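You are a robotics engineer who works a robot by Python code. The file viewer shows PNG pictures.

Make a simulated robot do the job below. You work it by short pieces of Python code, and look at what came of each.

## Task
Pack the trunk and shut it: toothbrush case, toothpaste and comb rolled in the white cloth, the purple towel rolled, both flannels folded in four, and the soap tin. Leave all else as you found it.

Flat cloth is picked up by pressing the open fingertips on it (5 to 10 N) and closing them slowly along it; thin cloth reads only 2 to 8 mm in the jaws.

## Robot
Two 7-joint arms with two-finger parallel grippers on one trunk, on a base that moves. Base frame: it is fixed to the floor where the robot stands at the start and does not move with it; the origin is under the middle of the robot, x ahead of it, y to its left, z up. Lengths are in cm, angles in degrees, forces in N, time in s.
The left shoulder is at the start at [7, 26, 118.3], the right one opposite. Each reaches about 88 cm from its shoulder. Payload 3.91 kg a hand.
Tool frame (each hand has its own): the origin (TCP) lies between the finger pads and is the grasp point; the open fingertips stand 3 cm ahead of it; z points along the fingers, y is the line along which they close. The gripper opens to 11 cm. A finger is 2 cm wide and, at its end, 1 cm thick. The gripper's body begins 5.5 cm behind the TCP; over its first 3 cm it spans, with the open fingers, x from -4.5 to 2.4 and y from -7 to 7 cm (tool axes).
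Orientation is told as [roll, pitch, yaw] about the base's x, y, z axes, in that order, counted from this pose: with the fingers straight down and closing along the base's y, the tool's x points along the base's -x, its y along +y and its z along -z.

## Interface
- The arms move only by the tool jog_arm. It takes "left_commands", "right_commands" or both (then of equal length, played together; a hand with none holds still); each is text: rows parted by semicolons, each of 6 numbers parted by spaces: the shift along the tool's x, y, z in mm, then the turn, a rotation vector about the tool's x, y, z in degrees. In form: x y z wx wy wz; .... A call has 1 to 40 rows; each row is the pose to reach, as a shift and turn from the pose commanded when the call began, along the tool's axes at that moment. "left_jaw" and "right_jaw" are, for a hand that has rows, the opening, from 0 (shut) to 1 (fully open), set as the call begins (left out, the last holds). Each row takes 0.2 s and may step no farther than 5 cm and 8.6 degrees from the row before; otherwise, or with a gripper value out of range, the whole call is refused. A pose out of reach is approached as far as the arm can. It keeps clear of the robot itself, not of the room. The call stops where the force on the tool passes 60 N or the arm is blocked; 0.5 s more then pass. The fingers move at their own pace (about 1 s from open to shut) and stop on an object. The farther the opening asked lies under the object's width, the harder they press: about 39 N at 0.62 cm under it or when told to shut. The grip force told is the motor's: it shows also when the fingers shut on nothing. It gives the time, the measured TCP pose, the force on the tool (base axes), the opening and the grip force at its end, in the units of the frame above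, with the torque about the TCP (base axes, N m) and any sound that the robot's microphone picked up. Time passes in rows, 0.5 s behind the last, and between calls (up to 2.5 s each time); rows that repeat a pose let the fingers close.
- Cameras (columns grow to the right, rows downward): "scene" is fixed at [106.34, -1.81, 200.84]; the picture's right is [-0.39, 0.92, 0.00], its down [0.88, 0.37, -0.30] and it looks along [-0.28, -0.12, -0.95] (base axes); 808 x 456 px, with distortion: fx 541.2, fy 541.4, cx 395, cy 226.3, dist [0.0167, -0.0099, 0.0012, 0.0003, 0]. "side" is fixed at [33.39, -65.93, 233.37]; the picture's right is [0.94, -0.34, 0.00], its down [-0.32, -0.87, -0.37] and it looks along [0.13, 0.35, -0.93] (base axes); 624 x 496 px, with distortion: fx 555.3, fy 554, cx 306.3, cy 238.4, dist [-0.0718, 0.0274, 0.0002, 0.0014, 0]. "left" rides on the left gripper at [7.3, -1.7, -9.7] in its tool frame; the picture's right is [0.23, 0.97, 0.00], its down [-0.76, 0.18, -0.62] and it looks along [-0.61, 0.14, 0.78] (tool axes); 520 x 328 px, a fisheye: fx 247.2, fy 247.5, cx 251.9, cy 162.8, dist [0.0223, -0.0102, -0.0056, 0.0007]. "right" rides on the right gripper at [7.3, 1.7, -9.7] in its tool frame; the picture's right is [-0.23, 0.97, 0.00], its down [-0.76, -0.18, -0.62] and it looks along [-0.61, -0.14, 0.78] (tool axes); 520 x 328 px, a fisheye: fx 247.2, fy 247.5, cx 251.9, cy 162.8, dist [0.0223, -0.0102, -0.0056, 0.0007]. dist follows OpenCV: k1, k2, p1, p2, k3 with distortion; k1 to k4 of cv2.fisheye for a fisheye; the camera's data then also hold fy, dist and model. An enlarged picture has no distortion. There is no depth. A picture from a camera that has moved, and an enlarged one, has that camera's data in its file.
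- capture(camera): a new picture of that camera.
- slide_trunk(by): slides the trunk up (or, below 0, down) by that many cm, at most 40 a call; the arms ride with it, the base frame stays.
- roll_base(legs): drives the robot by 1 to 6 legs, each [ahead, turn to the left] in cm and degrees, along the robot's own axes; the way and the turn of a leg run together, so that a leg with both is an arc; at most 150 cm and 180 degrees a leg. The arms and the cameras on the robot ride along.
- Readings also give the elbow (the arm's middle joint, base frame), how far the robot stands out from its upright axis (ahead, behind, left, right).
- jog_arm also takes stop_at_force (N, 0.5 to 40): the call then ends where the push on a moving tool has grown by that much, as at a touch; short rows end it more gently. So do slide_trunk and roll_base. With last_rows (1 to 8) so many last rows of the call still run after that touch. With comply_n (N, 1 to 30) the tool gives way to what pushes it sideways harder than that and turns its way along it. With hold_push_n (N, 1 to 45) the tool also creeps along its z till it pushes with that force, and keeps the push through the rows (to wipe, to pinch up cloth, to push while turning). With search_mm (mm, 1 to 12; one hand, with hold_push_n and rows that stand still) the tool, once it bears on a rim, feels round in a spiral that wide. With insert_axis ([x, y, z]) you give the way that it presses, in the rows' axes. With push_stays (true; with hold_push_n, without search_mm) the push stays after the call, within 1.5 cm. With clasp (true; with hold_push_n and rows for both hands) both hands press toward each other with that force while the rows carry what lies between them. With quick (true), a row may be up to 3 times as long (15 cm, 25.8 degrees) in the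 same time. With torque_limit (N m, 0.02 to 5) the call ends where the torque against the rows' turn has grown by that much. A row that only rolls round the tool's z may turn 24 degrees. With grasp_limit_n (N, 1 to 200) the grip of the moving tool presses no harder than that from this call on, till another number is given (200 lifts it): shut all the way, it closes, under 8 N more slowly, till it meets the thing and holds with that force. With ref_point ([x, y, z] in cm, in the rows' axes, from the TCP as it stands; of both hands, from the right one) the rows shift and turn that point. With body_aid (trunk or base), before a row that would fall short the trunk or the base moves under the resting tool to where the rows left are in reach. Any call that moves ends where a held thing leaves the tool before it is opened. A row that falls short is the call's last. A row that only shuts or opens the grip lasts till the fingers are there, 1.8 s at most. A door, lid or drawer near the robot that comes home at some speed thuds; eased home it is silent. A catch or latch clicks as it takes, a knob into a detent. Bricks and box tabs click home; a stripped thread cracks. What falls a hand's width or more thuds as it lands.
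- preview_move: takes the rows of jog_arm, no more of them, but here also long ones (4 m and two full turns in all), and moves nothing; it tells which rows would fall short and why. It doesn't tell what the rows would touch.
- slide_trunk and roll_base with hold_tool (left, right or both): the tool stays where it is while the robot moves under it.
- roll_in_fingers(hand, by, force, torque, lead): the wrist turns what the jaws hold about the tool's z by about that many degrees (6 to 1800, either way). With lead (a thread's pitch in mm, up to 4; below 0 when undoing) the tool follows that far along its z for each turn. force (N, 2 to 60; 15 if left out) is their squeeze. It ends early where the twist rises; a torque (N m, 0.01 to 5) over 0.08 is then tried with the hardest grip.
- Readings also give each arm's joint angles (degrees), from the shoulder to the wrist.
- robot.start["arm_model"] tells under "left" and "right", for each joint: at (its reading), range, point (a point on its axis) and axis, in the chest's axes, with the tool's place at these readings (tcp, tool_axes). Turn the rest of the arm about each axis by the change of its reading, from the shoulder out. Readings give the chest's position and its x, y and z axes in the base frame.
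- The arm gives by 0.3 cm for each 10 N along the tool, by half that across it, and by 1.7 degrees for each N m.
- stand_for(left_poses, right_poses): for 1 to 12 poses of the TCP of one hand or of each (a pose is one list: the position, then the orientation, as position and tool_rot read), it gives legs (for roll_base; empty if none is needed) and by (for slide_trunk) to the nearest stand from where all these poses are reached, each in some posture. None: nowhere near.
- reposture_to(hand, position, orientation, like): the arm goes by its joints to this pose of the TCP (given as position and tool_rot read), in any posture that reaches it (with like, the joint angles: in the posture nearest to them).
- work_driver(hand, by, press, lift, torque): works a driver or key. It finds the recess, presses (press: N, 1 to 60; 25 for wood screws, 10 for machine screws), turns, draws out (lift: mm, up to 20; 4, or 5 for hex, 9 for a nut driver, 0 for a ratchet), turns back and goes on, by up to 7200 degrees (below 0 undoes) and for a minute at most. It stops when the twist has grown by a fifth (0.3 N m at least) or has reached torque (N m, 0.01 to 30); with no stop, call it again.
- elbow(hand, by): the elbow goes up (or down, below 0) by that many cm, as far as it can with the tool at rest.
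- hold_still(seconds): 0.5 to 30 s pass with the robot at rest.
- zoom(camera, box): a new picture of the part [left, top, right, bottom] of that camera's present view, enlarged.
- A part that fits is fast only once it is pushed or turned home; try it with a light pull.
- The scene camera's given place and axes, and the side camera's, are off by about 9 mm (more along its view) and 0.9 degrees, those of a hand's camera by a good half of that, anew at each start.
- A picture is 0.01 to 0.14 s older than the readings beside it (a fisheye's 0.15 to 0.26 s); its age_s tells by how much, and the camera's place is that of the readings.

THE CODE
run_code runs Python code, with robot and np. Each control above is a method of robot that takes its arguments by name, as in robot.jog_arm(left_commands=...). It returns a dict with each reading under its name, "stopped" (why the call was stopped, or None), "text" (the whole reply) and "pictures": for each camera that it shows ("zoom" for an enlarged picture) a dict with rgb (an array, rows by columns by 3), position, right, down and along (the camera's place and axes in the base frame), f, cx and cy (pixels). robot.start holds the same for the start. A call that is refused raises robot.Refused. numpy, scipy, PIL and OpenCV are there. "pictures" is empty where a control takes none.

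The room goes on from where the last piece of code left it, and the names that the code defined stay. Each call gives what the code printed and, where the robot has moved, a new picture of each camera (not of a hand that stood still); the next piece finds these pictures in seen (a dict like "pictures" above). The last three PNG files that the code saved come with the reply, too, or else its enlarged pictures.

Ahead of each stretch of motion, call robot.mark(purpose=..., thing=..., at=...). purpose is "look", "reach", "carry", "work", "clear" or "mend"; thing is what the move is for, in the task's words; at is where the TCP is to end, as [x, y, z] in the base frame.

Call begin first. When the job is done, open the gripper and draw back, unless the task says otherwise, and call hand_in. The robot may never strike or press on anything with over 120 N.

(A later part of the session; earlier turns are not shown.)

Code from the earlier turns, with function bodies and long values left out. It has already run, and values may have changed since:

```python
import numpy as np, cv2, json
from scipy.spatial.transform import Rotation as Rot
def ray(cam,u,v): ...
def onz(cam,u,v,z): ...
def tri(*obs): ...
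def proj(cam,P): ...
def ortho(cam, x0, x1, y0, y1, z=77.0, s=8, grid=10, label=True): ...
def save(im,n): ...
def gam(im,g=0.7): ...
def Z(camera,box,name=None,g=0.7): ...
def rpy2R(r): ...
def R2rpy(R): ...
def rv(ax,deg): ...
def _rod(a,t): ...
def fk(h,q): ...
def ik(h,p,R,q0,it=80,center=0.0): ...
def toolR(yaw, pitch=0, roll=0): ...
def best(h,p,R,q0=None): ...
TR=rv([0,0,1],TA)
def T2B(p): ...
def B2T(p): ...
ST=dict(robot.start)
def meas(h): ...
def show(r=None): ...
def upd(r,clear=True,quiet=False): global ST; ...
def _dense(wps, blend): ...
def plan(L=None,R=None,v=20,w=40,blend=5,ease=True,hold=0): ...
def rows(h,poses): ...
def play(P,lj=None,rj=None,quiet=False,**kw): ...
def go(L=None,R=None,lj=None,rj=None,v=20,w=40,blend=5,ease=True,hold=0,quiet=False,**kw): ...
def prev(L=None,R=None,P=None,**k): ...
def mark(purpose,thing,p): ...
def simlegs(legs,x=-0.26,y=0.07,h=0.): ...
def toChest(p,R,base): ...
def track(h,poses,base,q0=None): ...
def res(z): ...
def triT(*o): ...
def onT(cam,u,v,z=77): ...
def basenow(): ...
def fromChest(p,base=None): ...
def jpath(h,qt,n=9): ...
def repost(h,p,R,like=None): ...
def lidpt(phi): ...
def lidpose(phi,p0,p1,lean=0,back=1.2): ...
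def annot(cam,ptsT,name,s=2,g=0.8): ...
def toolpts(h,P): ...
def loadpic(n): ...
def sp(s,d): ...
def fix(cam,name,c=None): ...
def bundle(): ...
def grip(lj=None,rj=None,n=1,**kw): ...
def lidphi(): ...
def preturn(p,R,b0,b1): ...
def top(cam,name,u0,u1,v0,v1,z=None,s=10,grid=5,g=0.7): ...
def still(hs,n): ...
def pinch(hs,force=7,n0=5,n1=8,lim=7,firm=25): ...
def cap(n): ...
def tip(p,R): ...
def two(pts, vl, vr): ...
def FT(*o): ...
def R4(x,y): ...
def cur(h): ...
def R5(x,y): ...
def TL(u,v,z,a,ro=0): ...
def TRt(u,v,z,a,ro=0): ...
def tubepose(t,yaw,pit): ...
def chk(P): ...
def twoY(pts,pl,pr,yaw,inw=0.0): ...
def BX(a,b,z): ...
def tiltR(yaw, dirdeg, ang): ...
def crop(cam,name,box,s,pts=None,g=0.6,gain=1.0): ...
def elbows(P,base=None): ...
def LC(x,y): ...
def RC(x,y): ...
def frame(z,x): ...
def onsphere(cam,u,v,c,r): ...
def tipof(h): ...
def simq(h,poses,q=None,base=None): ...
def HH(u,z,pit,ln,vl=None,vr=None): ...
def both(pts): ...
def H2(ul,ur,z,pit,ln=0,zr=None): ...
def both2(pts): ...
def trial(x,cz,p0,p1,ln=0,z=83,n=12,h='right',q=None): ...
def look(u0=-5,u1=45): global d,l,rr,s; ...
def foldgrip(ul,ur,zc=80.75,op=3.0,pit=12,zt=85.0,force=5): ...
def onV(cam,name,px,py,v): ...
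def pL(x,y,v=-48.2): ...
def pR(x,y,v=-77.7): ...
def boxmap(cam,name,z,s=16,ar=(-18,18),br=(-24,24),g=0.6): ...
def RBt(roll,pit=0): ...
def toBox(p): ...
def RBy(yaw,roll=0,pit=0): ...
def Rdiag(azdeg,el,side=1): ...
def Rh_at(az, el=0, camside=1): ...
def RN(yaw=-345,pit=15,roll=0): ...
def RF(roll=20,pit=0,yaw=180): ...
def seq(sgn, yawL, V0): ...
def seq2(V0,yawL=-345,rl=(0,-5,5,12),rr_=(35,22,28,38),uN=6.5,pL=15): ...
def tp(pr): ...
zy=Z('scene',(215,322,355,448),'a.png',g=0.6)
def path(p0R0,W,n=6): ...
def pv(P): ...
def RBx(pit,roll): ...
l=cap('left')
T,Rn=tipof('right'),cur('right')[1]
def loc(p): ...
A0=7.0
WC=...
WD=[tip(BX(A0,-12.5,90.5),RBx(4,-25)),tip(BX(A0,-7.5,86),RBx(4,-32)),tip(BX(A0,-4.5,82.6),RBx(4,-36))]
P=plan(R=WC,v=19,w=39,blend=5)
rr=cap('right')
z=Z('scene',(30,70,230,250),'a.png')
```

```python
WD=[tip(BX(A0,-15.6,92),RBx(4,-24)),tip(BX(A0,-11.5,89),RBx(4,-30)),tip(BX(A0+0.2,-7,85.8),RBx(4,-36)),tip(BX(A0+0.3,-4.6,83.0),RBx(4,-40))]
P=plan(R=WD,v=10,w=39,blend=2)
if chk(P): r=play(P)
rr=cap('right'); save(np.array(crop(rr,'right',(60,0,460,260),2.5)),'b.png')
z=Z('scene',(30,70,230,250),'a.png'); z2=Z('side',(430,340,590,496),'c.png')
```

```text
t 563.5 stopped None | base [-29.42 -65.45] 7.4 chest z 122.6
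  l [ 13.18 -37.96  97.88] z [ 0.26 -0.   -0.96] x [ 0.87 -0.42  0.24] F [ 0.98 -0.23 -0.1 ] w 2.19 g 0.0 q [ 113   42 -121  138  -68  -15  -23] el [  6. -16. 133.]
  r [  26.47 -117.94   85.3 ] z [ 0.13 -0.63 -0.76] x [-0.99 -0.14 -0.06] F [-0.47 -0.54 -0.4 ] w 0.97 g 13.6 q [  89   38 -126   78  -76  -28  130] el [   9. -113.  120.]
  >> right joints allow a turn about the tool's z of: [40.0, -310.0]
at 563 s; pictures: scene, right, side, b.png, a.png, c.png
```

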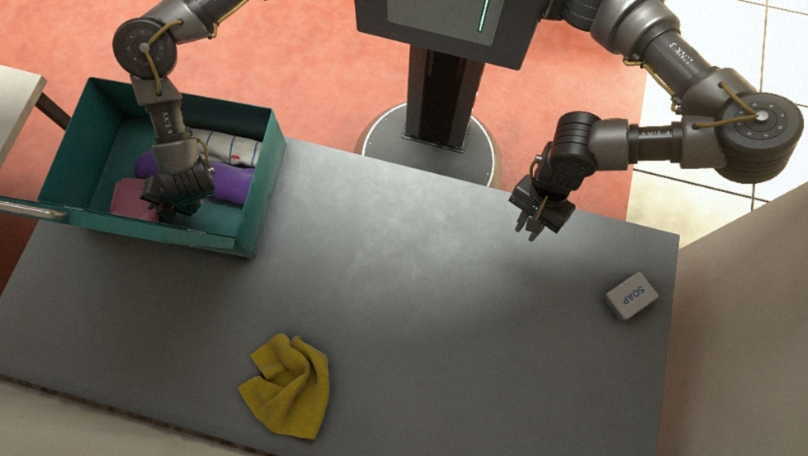

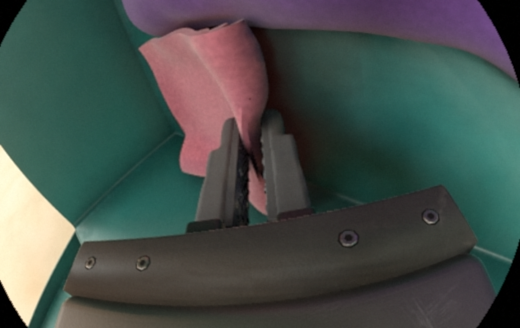

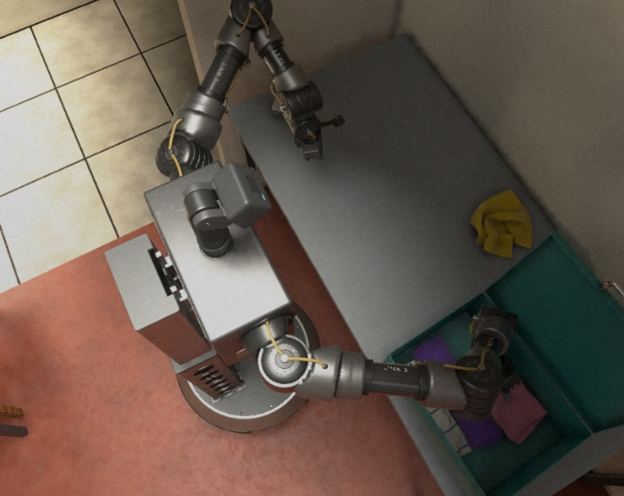

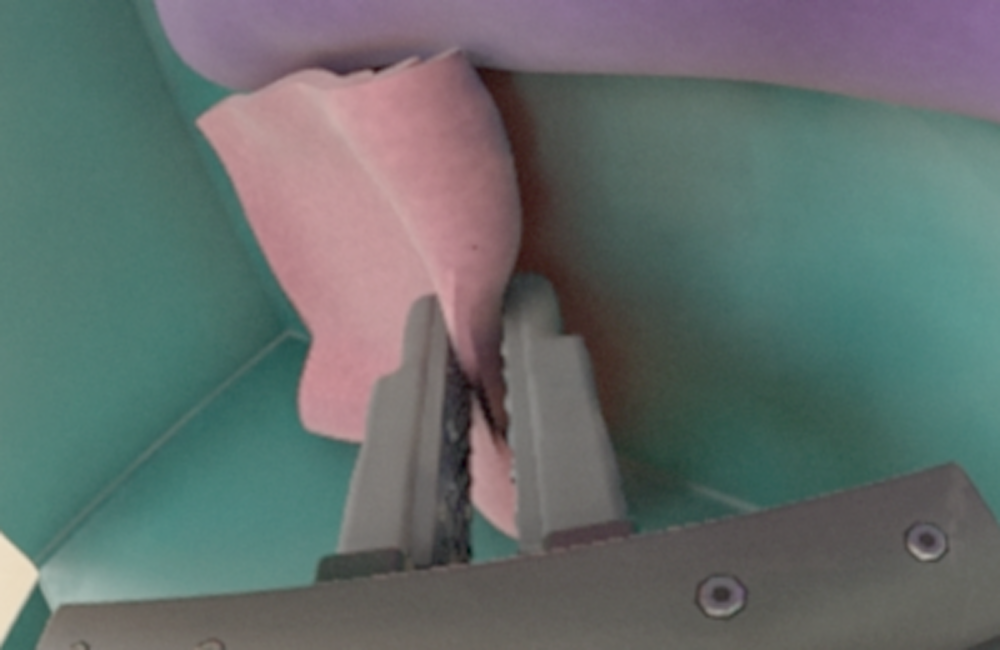

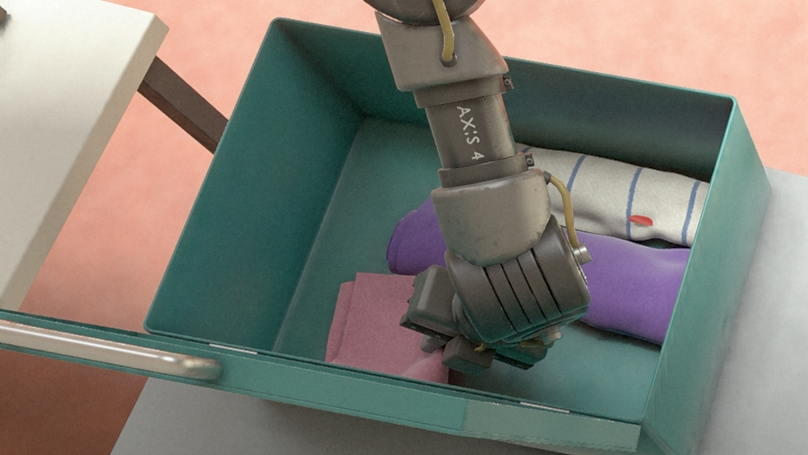

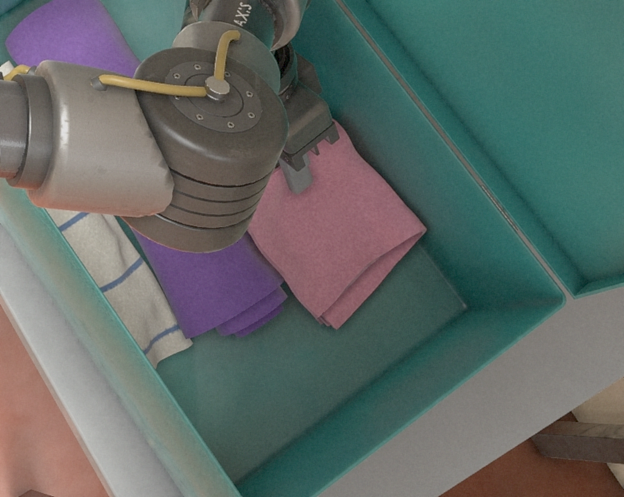

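```python
print(basenow())
def arc(d,t,b=None):
    bu,bv,hd,cz=b or basenow(); a=np.radians(t)
    dx,dy=(d,0) if abs(a)<1e-6 else (d*np.sin(a)/a,d*(1-np.cos(a))/a)
    p=rv([0,0,1],hd)@[dx,dy,0]; return (bu+p[0],bv+p[1],hd+t,cz)
def carry(pR,b0,b1):
    p,R=pR; Q=rv([0,0,1],b1[2]-b0[2]); return (Q@(p-[b0[0],b0[1],b0[3]])+[b1[0],b1[1],b1[3]],Q@R)
YP=tip((52.2,-86.4,80.3),toolR(-180,0,5))
for d_,t_ in((21,-20),(21,-25),(21,-30),(21,-35)):
    b1=arc(d_,t_)
    pre=tip((21,-50.5,97),toolR(-180-t_,8,0))
    q1=simq('left',path(cur('left'),[pre]))
    pre1=carry(pre,basenow(),b1)
    print(d_,t_,np.round(b1,1),q1,pre1[0].round(),simq('left',path(pre1,[tip((52,-86,86),toolR(-180,0,5)),YP]),q=q1[0],base=b1))
WR=[tip(BX(A0+0.3,-2.4,84.6),RBx(4,-40)),tip(BX(A0-0.5,0,92),RBx(4,-32)),tip(BX(2,4,106),toolR(20,4,-15)),tip((12,-92,109),toolR(60,0,10)),tip((9,-84,107),toolR(90,0,40))]
P=plan(R=WR,v=20,w=39,blend=3); print(chk(P)); elbows(P)
print(carry(WR[-1],basenow(),arc(21,-28))[0])
```

```text
(np.float64(-29.745500854437605), np.float64(-65.58855219410358), -0.09999999999999964, np.float64(122.59999999999998))
21 -20 [ -9.2 -69.3 -20.1 122.6] (array([ 111.,   21., -114.,  113.,  -67.,    4.,   21.]), 9, np.float64(0.0), array([ 12., -29., 135.])) [ 43. -72. 100.] (array([  84.,  -19., -144.,   28.,  -60.,   39.,  -11.]), 3, np.float64(0.02), array([ 34., -72., 117.]))
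21 -25 [ -9.4 -70.1 -25.1 122.6] (array([ 111.,   21., -114.,  113.,  -67.,    4.,   26.]), 9, np.float64(0.0), array([ 12., -29., 135.])) [ 43. -78. 100.] (array([  89.,   -5., -131.,   48.,  -62.,   25.,   -6.]), 16, np.float64(0.02), array([ 39., -71., 120.]))
21 -30 [ -9.7 -71.  -30.1 122.6] (array([ 111.,   21., -114.,  113.,  -67.,    4.,   31.]), 9, np.float64(0.0), array([ 12., -29., 134.])) [ 41. -83. 100.] (array([  91.,    6., -129.,   61.,  -61.,   18.,   -1.]), 17, np.float64(0.01), array([ 43., -70., 121.]))
21 -35 [-10.  -71.8 -35.1 122.6] (array([ 111.,   21., -114.,  113.,  -68.,    4.,   36.]), 9, np.float64(0.0), array([ 12., -29., 134.])) [ 40. -88. 100.] (array([  92.,   16., -128.,   71.,  -60.,   14.,    3.]), 17, np.float64(0.01), array([ 46., -70., 122.]))
True
right elbow v range -124.0 -112.0 end [  -4. -124.  131.] [ 117.   62. -109.  136.  -44.   21.   85.]
[  15.08 -106.8   109.3 ]
at 563 s; pictures: scene, side
```

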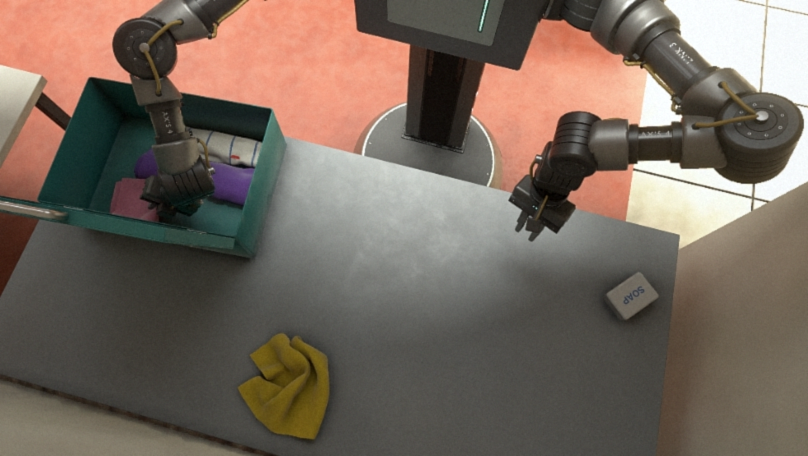

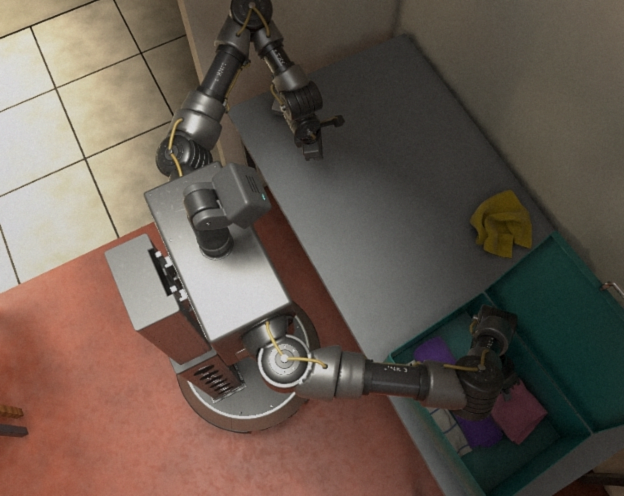

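```python
z=Z('scene',(345,20,525,200),'a.png',g=0.45)
z2=Z('side',(160,200,360,440),'b.png',g=0.5)
print({k:v for k,v in ST.items() if 'out' in k or 'base' in k or 'chest' in k})
print(robot.stand_for(left_poses=[[float(x) for x in list(T2B(YP[0]))+list(R2rpy(TR@YP[1]))]])['text'])
```

```text
{"right joints allow a turn about the tool's z of": [40.0, -310.0], 'stands out': [62.0, 28.0, 57.0, 56.0], 'chest position': [25.57, -22.81, 122.6], 'chest axes': [[0.9916, 0.1294, -0.0002], [-0.1294, 0.9916, 0.0001], [0.0002, 0.0, 1.0]]}
legs: [[0.0, -45.0], [42.43, 0.0], [0.0, 45.0]]
by: 0.0
at 563 s; pictures: scene, side, a.png, b.png
```

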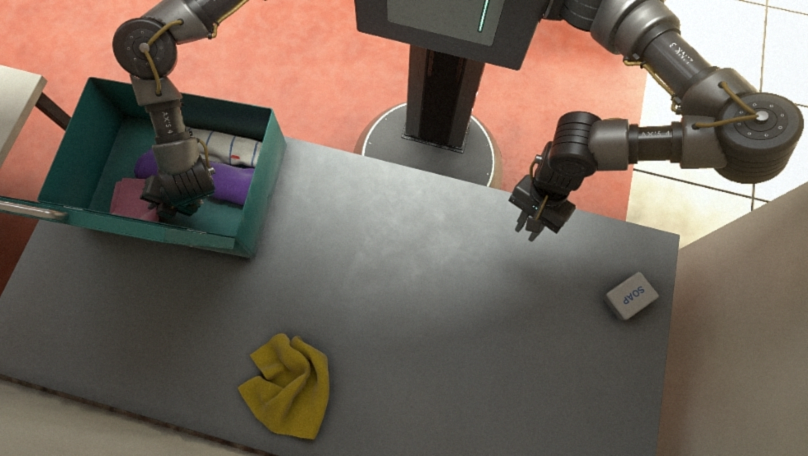

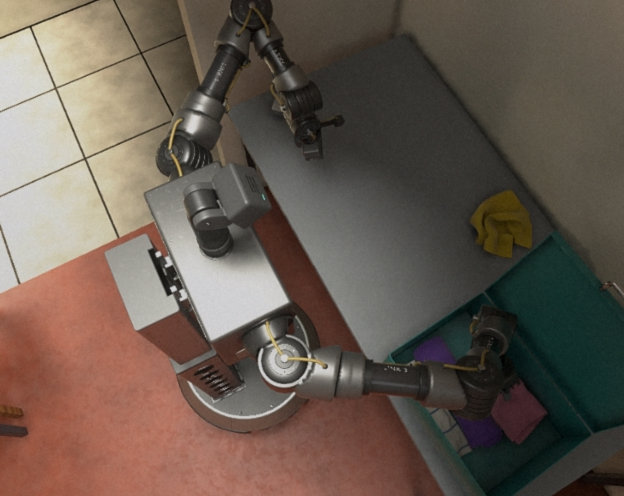

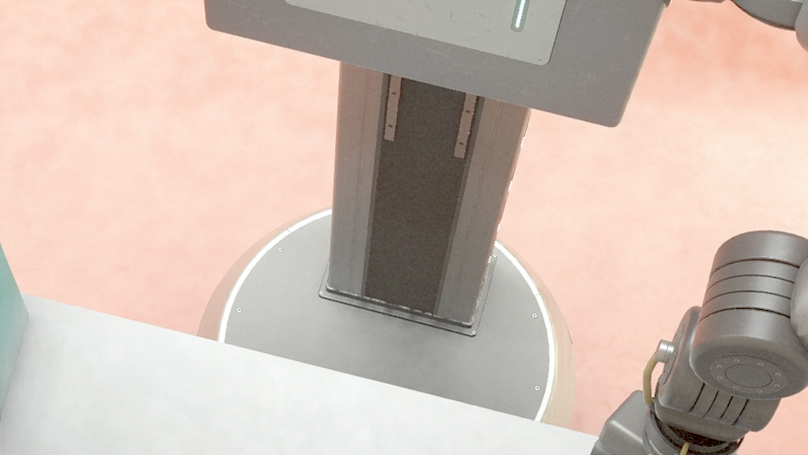

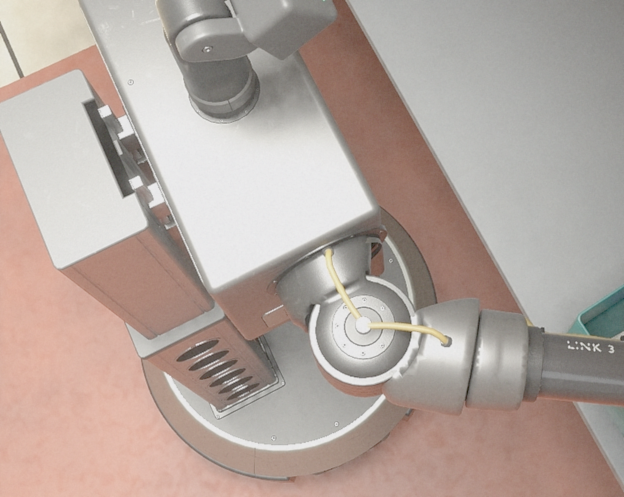

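```python
pre=tip((21,-50.5,97),toolR(-153,8,0))
cl=cur('left')
def lerp(a,b,t): return (a[0]+(b[0]-a[0])*t,a[1]@Rot.from_rotvec(Rot.from_matrix(a[1].T@b[1]).as_rotvec()*t).as_matrix())
WL=[cl,lerp(cl,pre,0.05),lerp(cl,pre,0.35),lerp(cl,pre,0.7),pre]
P=plan(L=WL,R=WR,v=18,w=39,blend=3)
for h in P: P[h]=[cur(h)]*2+P[h]
mark('clear','pink flannel',tuple(WR[-1][0]))
if chk(P): r=play(P,3.0,2.8)
zb=Z('side',(380,260,580,490),'b.png'); zs=Z('scene',(30,70,290,265),'c.png')
save(np.hstack([boxmap(zb,'side',82),boxmap(zs,'scene',82)]),'a.png')
```

```text
t 568.8 stopped None | base [-29.42 -65.45] 7.4 chest z 122.79
  l [ 20.56 -50.47  99.91] z [ 0.13  0.   -0.99] x [0.88 0.46 0.12] F [ 1.33  0.13 -0.2 ] w 2.98 g 0.0 q [ 110   21 -113  113  -69    4   28] el [ 12. -29. 134.]
  r [  9.15 -85.9  109.36] z [ 0.    0.64 -0.76] x [-0.   -0.76 -0.64] F [ 0.21 -0.73 -0.2 ] w 2.77 g 0.1 q [ 120   61 -114  136  -41   20   84] el [  -4. -123.  132.]
  >> left joints allow a turn about the tool's z of: [200.0, -140.0] | right joints allow a turn about the tool's z of: [80.0, -250.0]
at 569 s; pictures: scene, right, left, side, b.png, c.png, a.png
```

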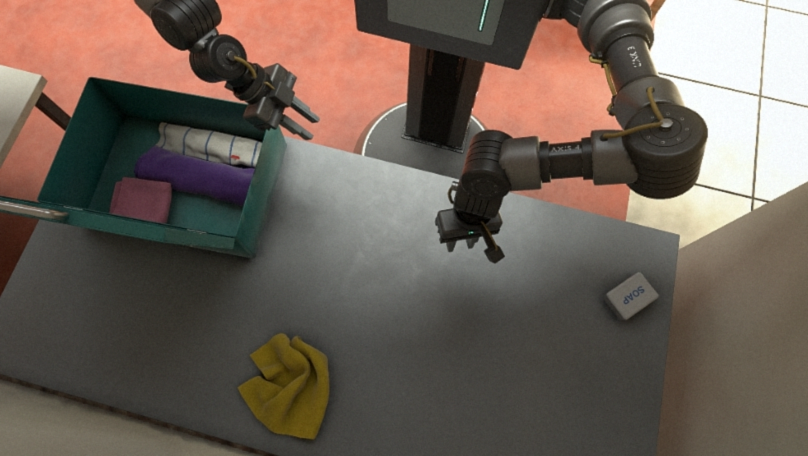

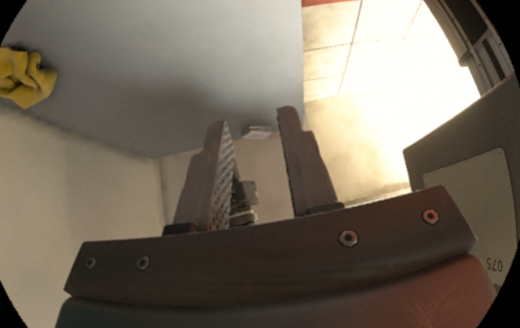

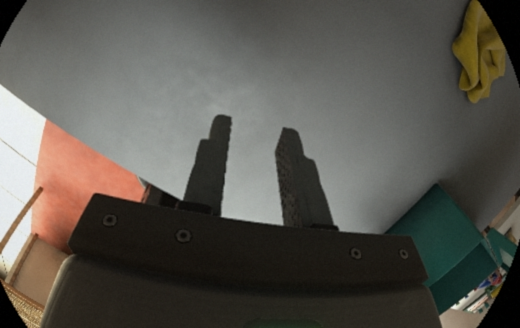

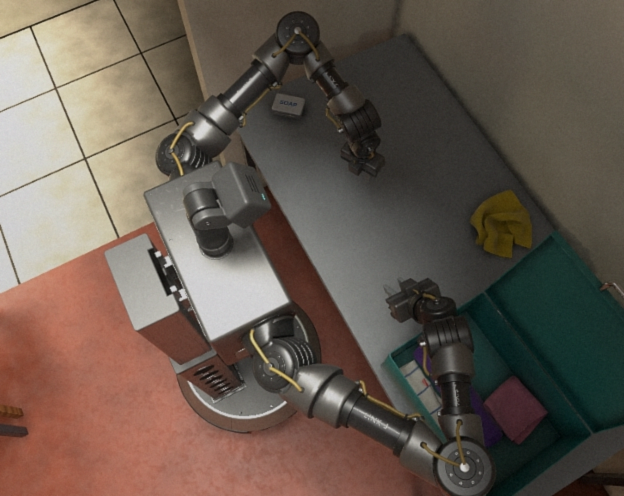

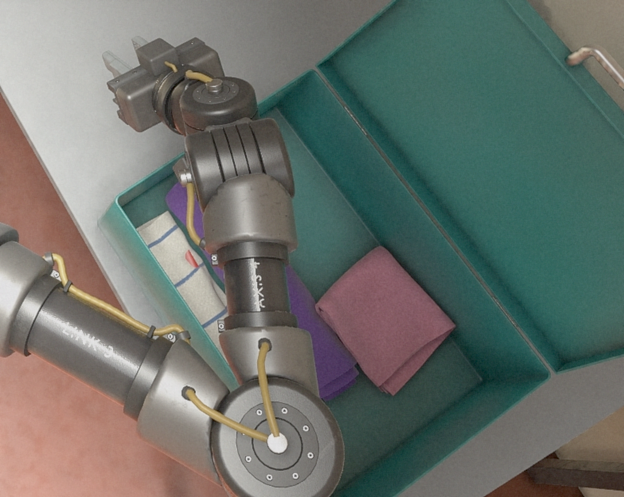

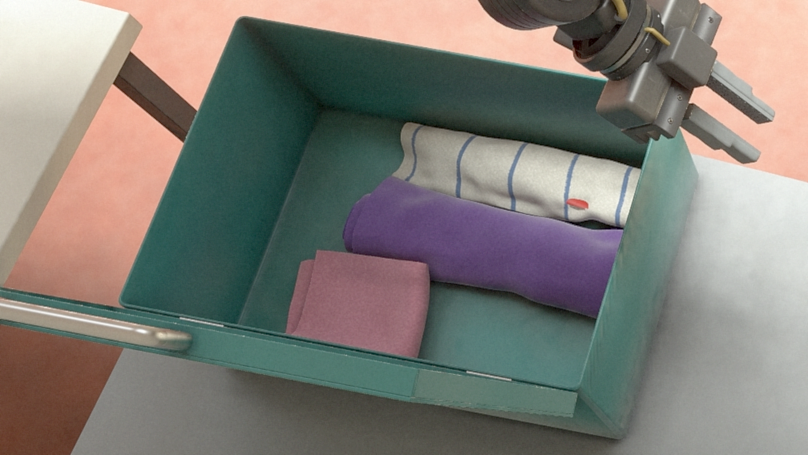

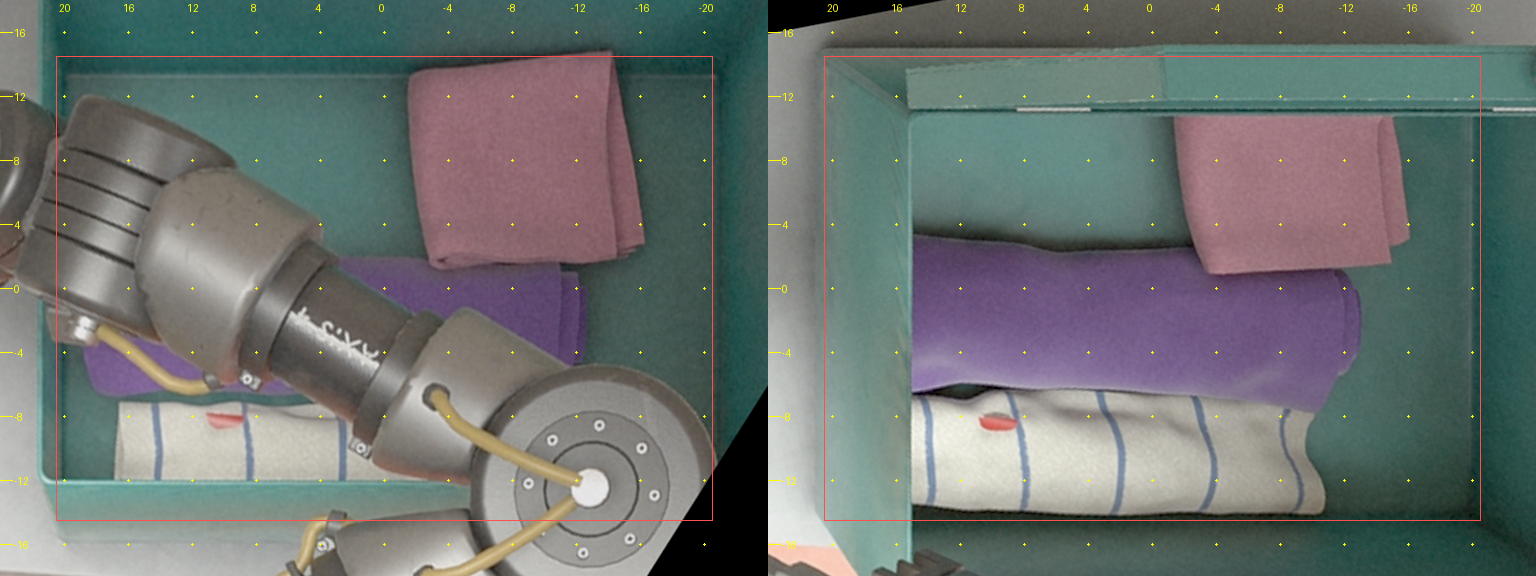

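```python
mark('reach','yellow flannel',tuple(YP[0]))
r=robot.roll_base(legs=[[21,-27]]); upd(r)
print(basenow())
Ry=toolR(-180,0,6)
P=plan(L=[tip((49.5,-84,91),toolR(-180,3,3)),tip((52.1,-86.3,85),Ry)],v=16,w=39,blend=3); elbows(P)
if chk(P): r=play(P)
l=cap('left'); z=Z('scene',(215,322,355,448))
save(np.hstack([top(l,'left',46,60,-93,-79,80.35,s=40,grid=1),top(zy,'scene',46,60,-93,-79,80.35,s=40,grid=1)]),'a.png')
save(np.array(crop(l,'left',(130,0,390,230),4)),'b.png')
```

```text
t 571.2 stopped None | base [ -9.5  -70.27] -19.3 chest z 122.79
  l [ 42.25 -79.54  99.95] z [ 0.12 -0.06 -0.99] x [0.99 0.01 0.12] F [ 0.7 -0.8  0.2] w 2.98 g 0.2 q [ 110   21 -113  112  -69    4   27] el [ 44. -56. 134.]
  r [  16.09 -105.99  109.36] z [ 0.29  0.57 -0.76] x [-0.35 -0.68 -0.64] F [ 0.11 -0.72 -0.3 ] w 2.77 g 0.1 q [ 120   61 -114  136  -41   20   84] el [ -13. -133.  132.]
(np.float64(-9.500085366664576), np.float64(-70.32160107695277), -26.8, np.float64(122.78999999999999))
left elbow v range -70.0 -57.0 end [ 41. -70. 124.] [  94.   -0. -128.   56.  -66.   23.   -4.]
t 573.3 stopped None | base [ -9.5  -70.27] -19.3 chest z 122.79
  l [ 52.16 -86.62  87.89] z [-0.01  0.1  -0.99] x [ 1.   -0.   -0.01] F [ 1.07 -1.05 -0.4 ] w 2.98 g 0.1 q [  94    0 -127   56  -67   23   -5] el [ 41. -70. 123.]
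  r [  16.13 -106.04  109.33] z [ 0.29  0.57 -0.76] x [-0.35 -0.68 -0.64] F [-0.03 -1.   -0.3 ] w 2.77 g 0.1 q [ 120   61 -114  136  -41   20   84] el [ -13. -133.  132.]
  >> left joints allow a turn about the tool's z of: [180.0, -190.0]
at 573 s; pictures: scene, right, left, side, a.png, b.png
```

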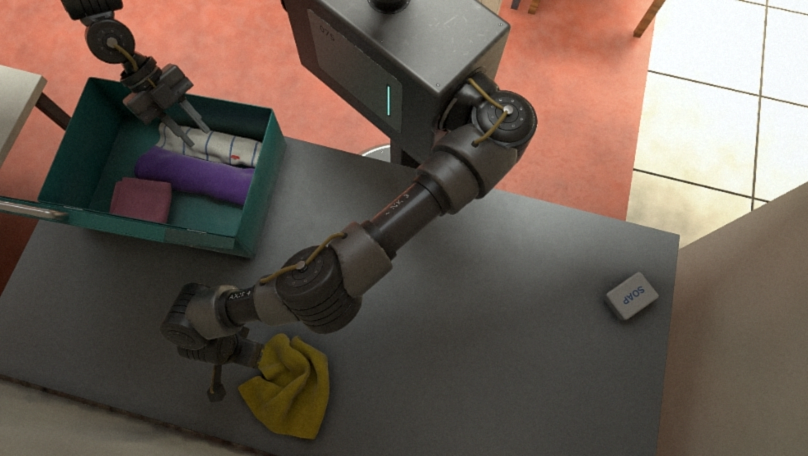

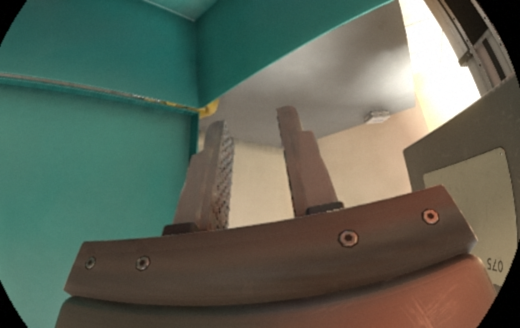

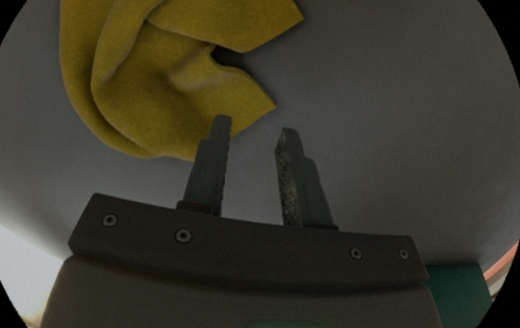

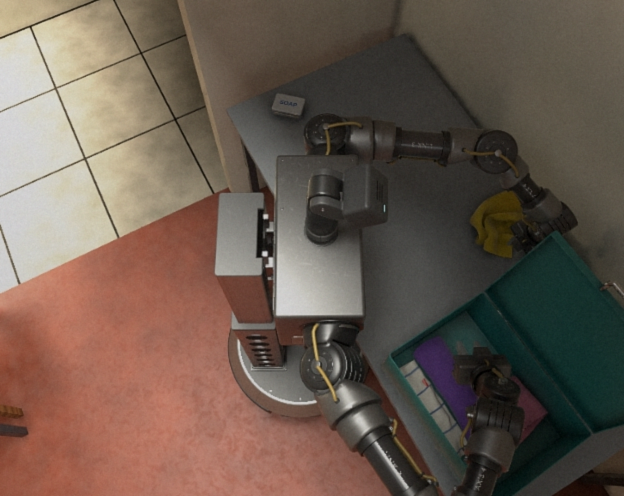

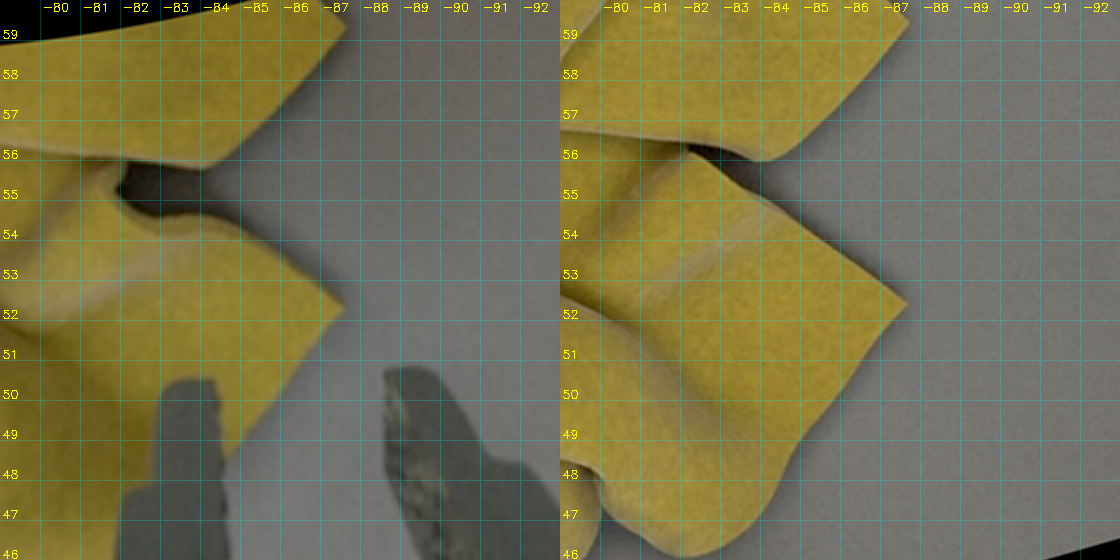

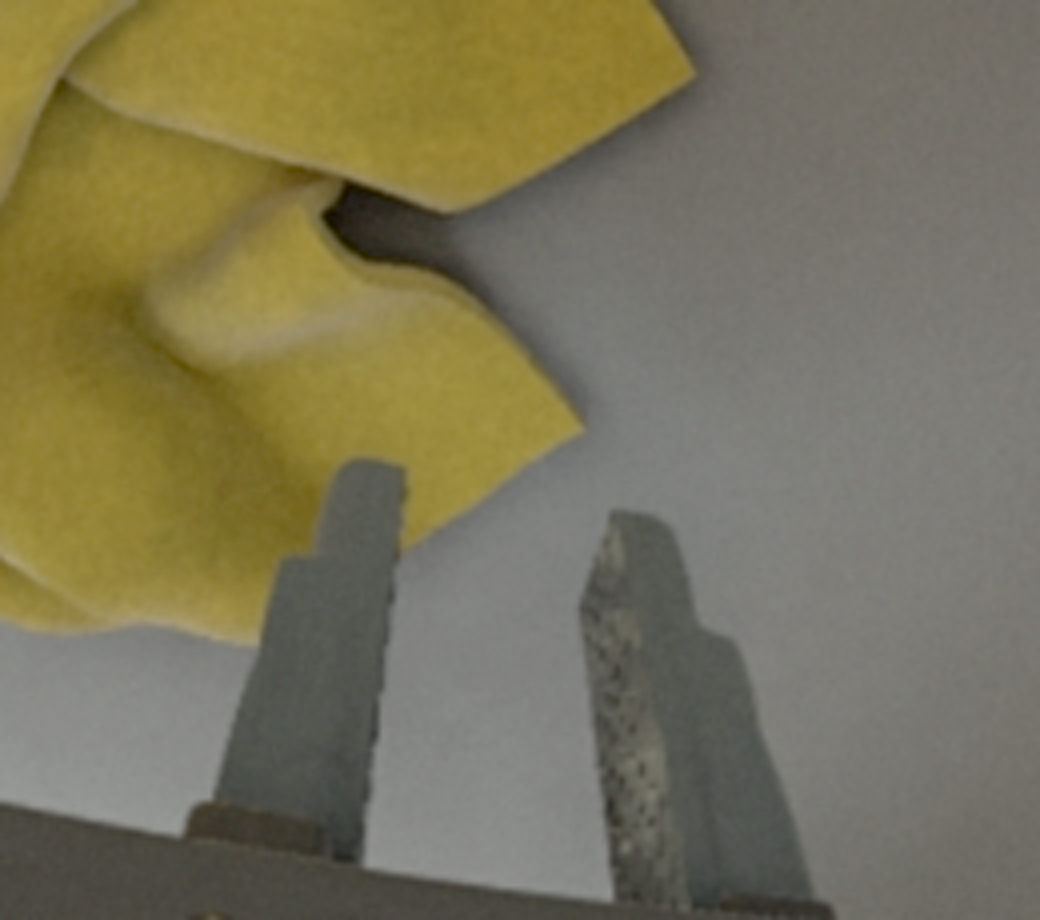

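```python
Ry=toolR(-174,0,6); YP=tip((52.15,-86.3,80.45),Ry)
r=go(L=[YP],v=8,quiet=True); print(ST['left_force'])
mark('work','yellow flannel',tuple(YP[0]))
r=pinch(['left'],force=5,n0=2,n1=8,lim=8)
r=grip(0,None,n=2,grasp_limit_n=18)
l=cap('left'); save(np.array(crop(l,'left',(130,0,390,230),4)),'b.png')
```

```text
[1.1, -0.8, 0.1]
pressed [('left', np.float64(83.23), 1.4)]
closed [('left', np.float64(83.17), 4.7, 0.44, 10.8)]
t 579.6 stopped None | base [ -9.52 -70.26] -19.3 chest z 122.79
  l [ 52.11 -86.61  83.3 ] z [ 0.01  0.11 -0.99] x [0.99 0.11 0.02] F [1.31 0.03 4.7 ] w 0.4 g 18.1 q [  88   -2 -127   49  -65   20   -1] el [ 40. -71. 119.]
  r [  16.06 -106.02  109.34] z [ 0.29  0.57 -0.76] x [-0.35 -0.68 -0.64] F [ 0.25 -1.14 -0.7 ] w 2.77 g 0.4 q [ 120   61 -114  136  -41   20   84] el [ -13. -133.  132.]
  >> left joints allow a turn about the tool's z of: [180.0, -190.0]
at 580 s; pictures: scene, left, side, b.png
```

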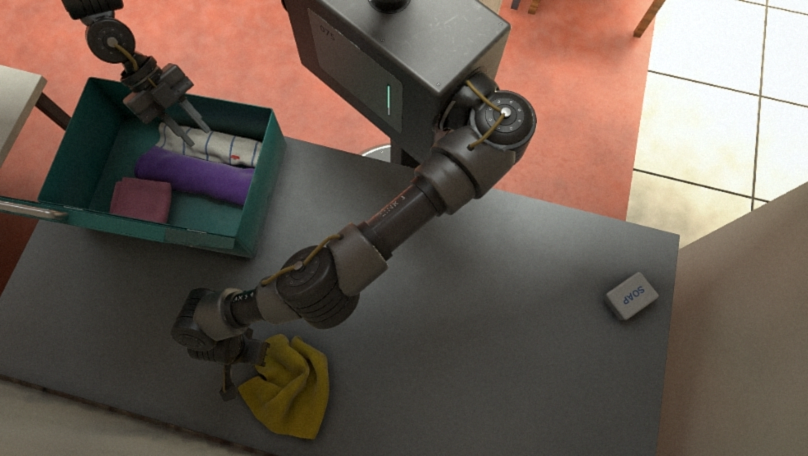

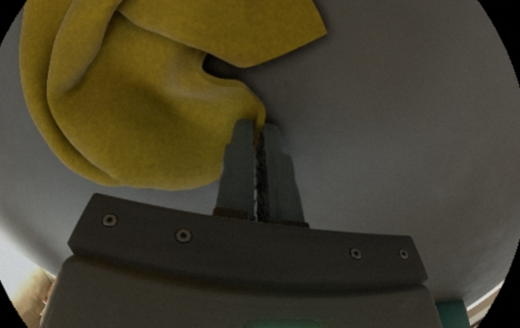

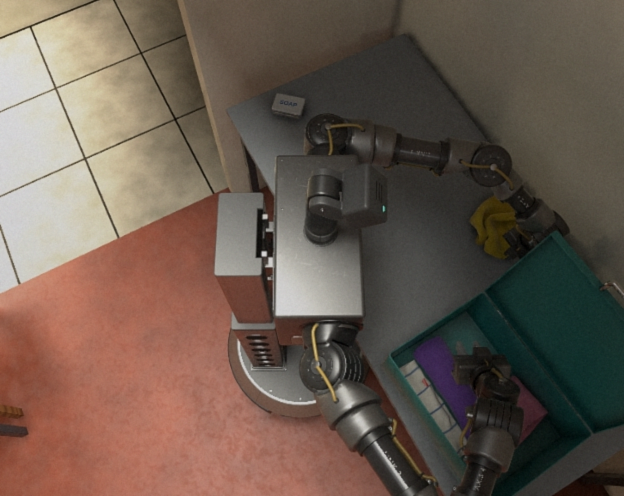

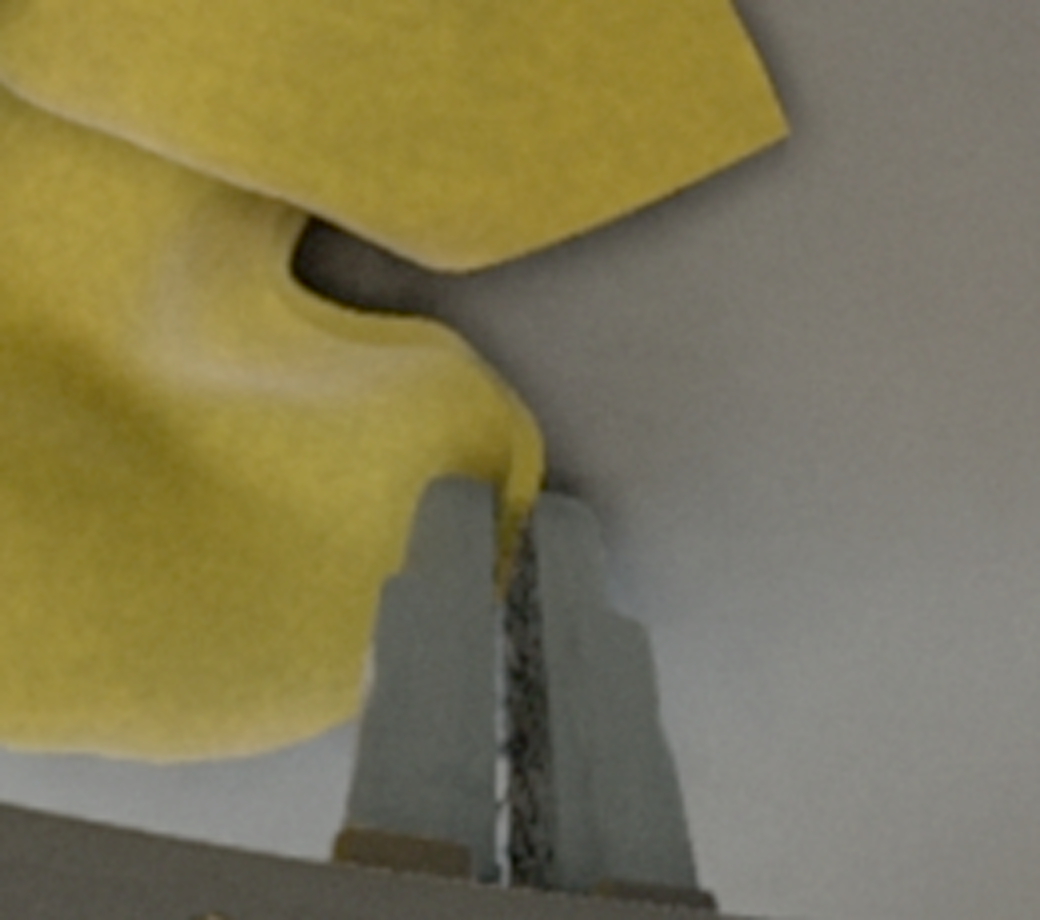

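```python
mark('carry','yellow flannel',(20,-50,129.5))
P=plan(L=[tip((51.5,-84.5,88),toolR(-174,3,3)),tip((48,-80,103),toolR(-174,7,-4)),tip((42.5,-77.5,117.5),toolR(-174,8,-4))],v=20,w=39,blend=5); elbows(P)
if chk(P):
    r=play(P)
    if ST['left_grip_width']>0.15:
        r=robot.slide_trunk(by=9); upd(r,quiet=True)
        r=robot.roll_base(legs=[[-21,27]]); upd(r)
s=cap('scene'); sd=cap('side'); l=cap('left'); rr=cap('right')
z=Z('scene',(385,130,545,290),'a.png'); z2=Z('side',(310,80,430,220),'c.png')
save(np.hstack([gam(l['rgb'],0.7),gam(rr['rgb'],0.7)]),'b.png')
```

```text
left elbow v range -69.0 -51.0 end [ 39. -51. 145.] [ 130.   25. -101.  108.  -84.   27.   26.]
t 582.6 stopped None | base [ -9.52 -70.26] -19.3 chest z 122.8
  l [ 42.32 -76.98 120.33] z [ 0.13 -0.07 -0.99] x [0.99 0.11 0.12] F [ 0.93 -0.63 -0.6 ] w 0.36 g 17.5 q [ 138   23 -115  110  -70   31   27] el [ 36. -51. 149.]
  r [  16.12 -106.04  109.33] z [ 0.29  0.57 -0.76] x [-0.35 -0.68 -0.64] F [-0.27 -1.28 -0.4 ] w 2.77 g 0.1 q [ 120   61 -114  136  -41   20   84] el [ -13. -133.  132.]
  >> left joints allow a turn about the tool's z of: [200.0, -140.0]
t 586.9 stopped None | base [-29.53 -65.66] 7.7 chest z 131.82
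  l [ 19.72 -48.23 129.32] z [ 0.15 -0.01 -0.99] x [0.83 0.54 0.13] F [ 1.36 -0.38 -0.7 ] w 0.36 g 17.1 q [ 138   23 -115  110  -70   31   28] el [  2. -27. 158.]
  r [  9.57 -85.95 118.3 ] z [ 0.    0.64 -0.76] x [-0.   -0.76 -0.64] F [ 0.6  -0.79  0.1 ] w 2.77 g 0.1 q [ 120   61 -114  136  -41   20   84] el [  -4. -123.  141.]
at 587 s; pictures: scene, right, left, side, a.png, c.png, b.png
```

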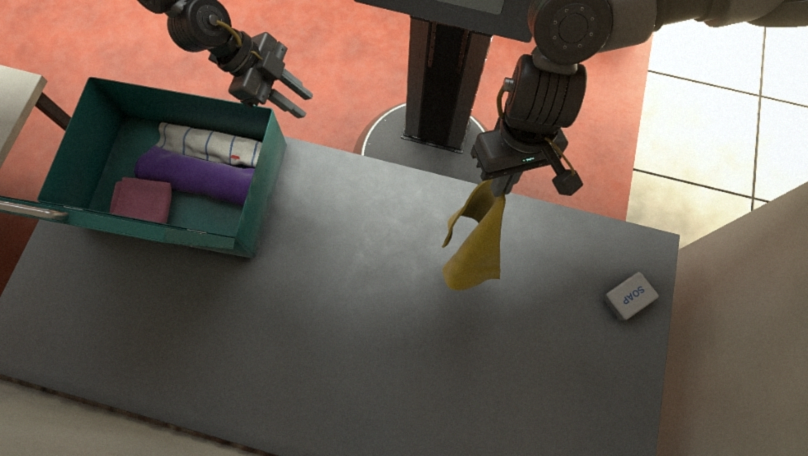

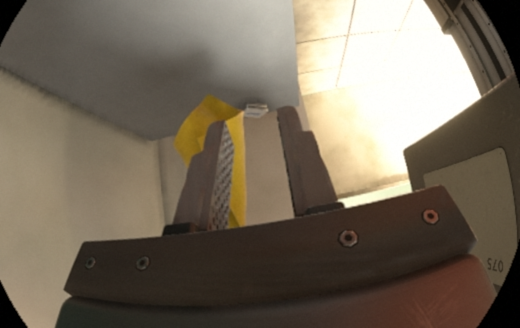

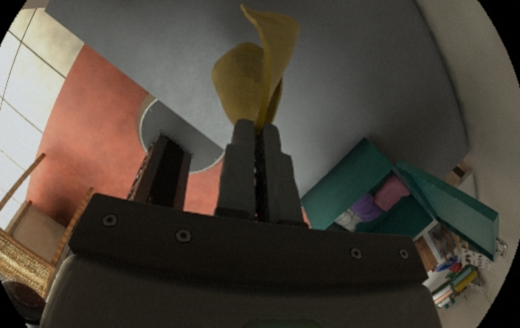

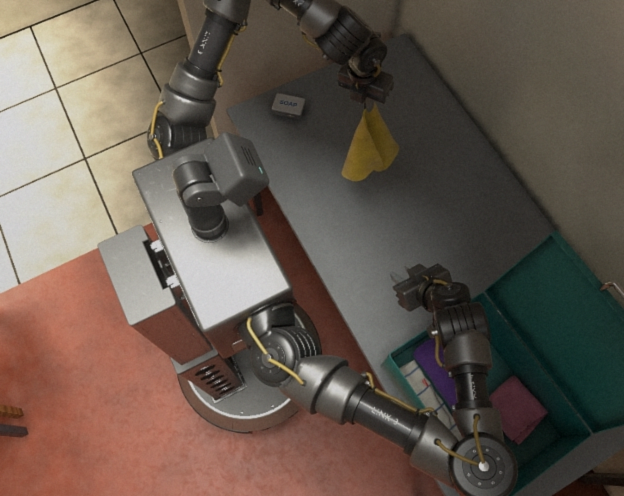

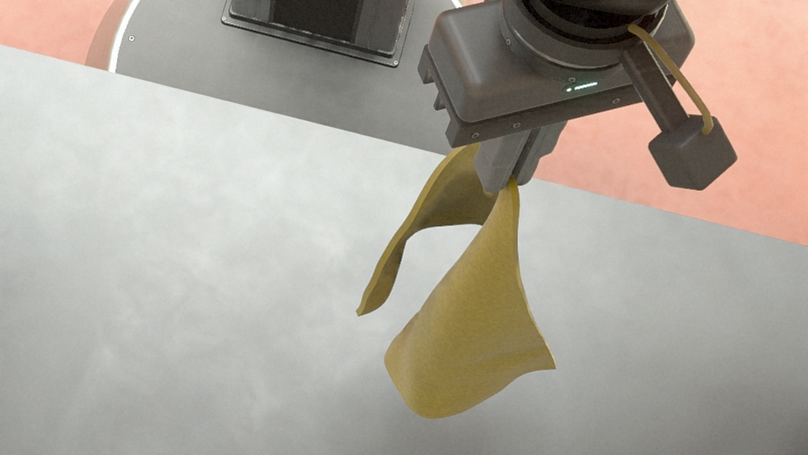

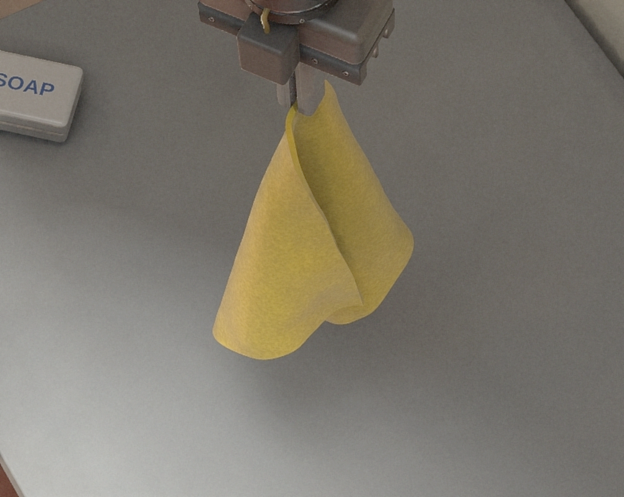

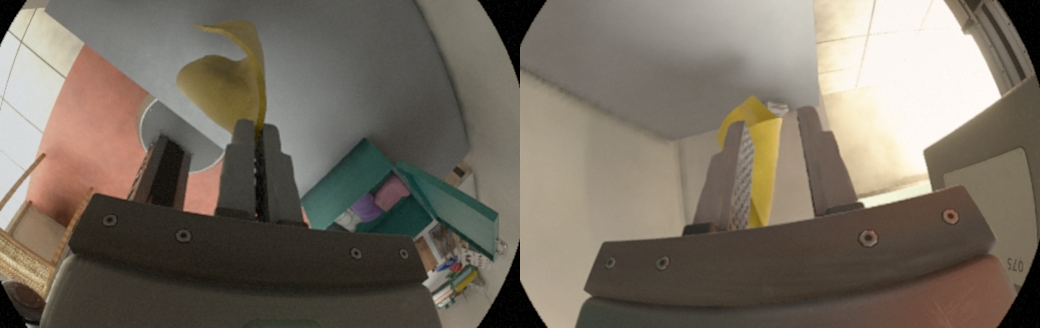

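```python
z=Z('scene',(415,170,535,300),'a.png'); z2=Z('side',(325,90,415,195),'c.png')
l=cap('left'); rr=cap('right')
save(np.hstack([np.array(crop(l,'left',(170,0,340,170),4)),np.array(crop(rr,'right',(150,70,320,240),4))]),'b.png')
print(tipof('left'))
```

```text
[ 20.19 -48.25 126.36]
at 590 s; pictures: a.png, c.png, b.png
```

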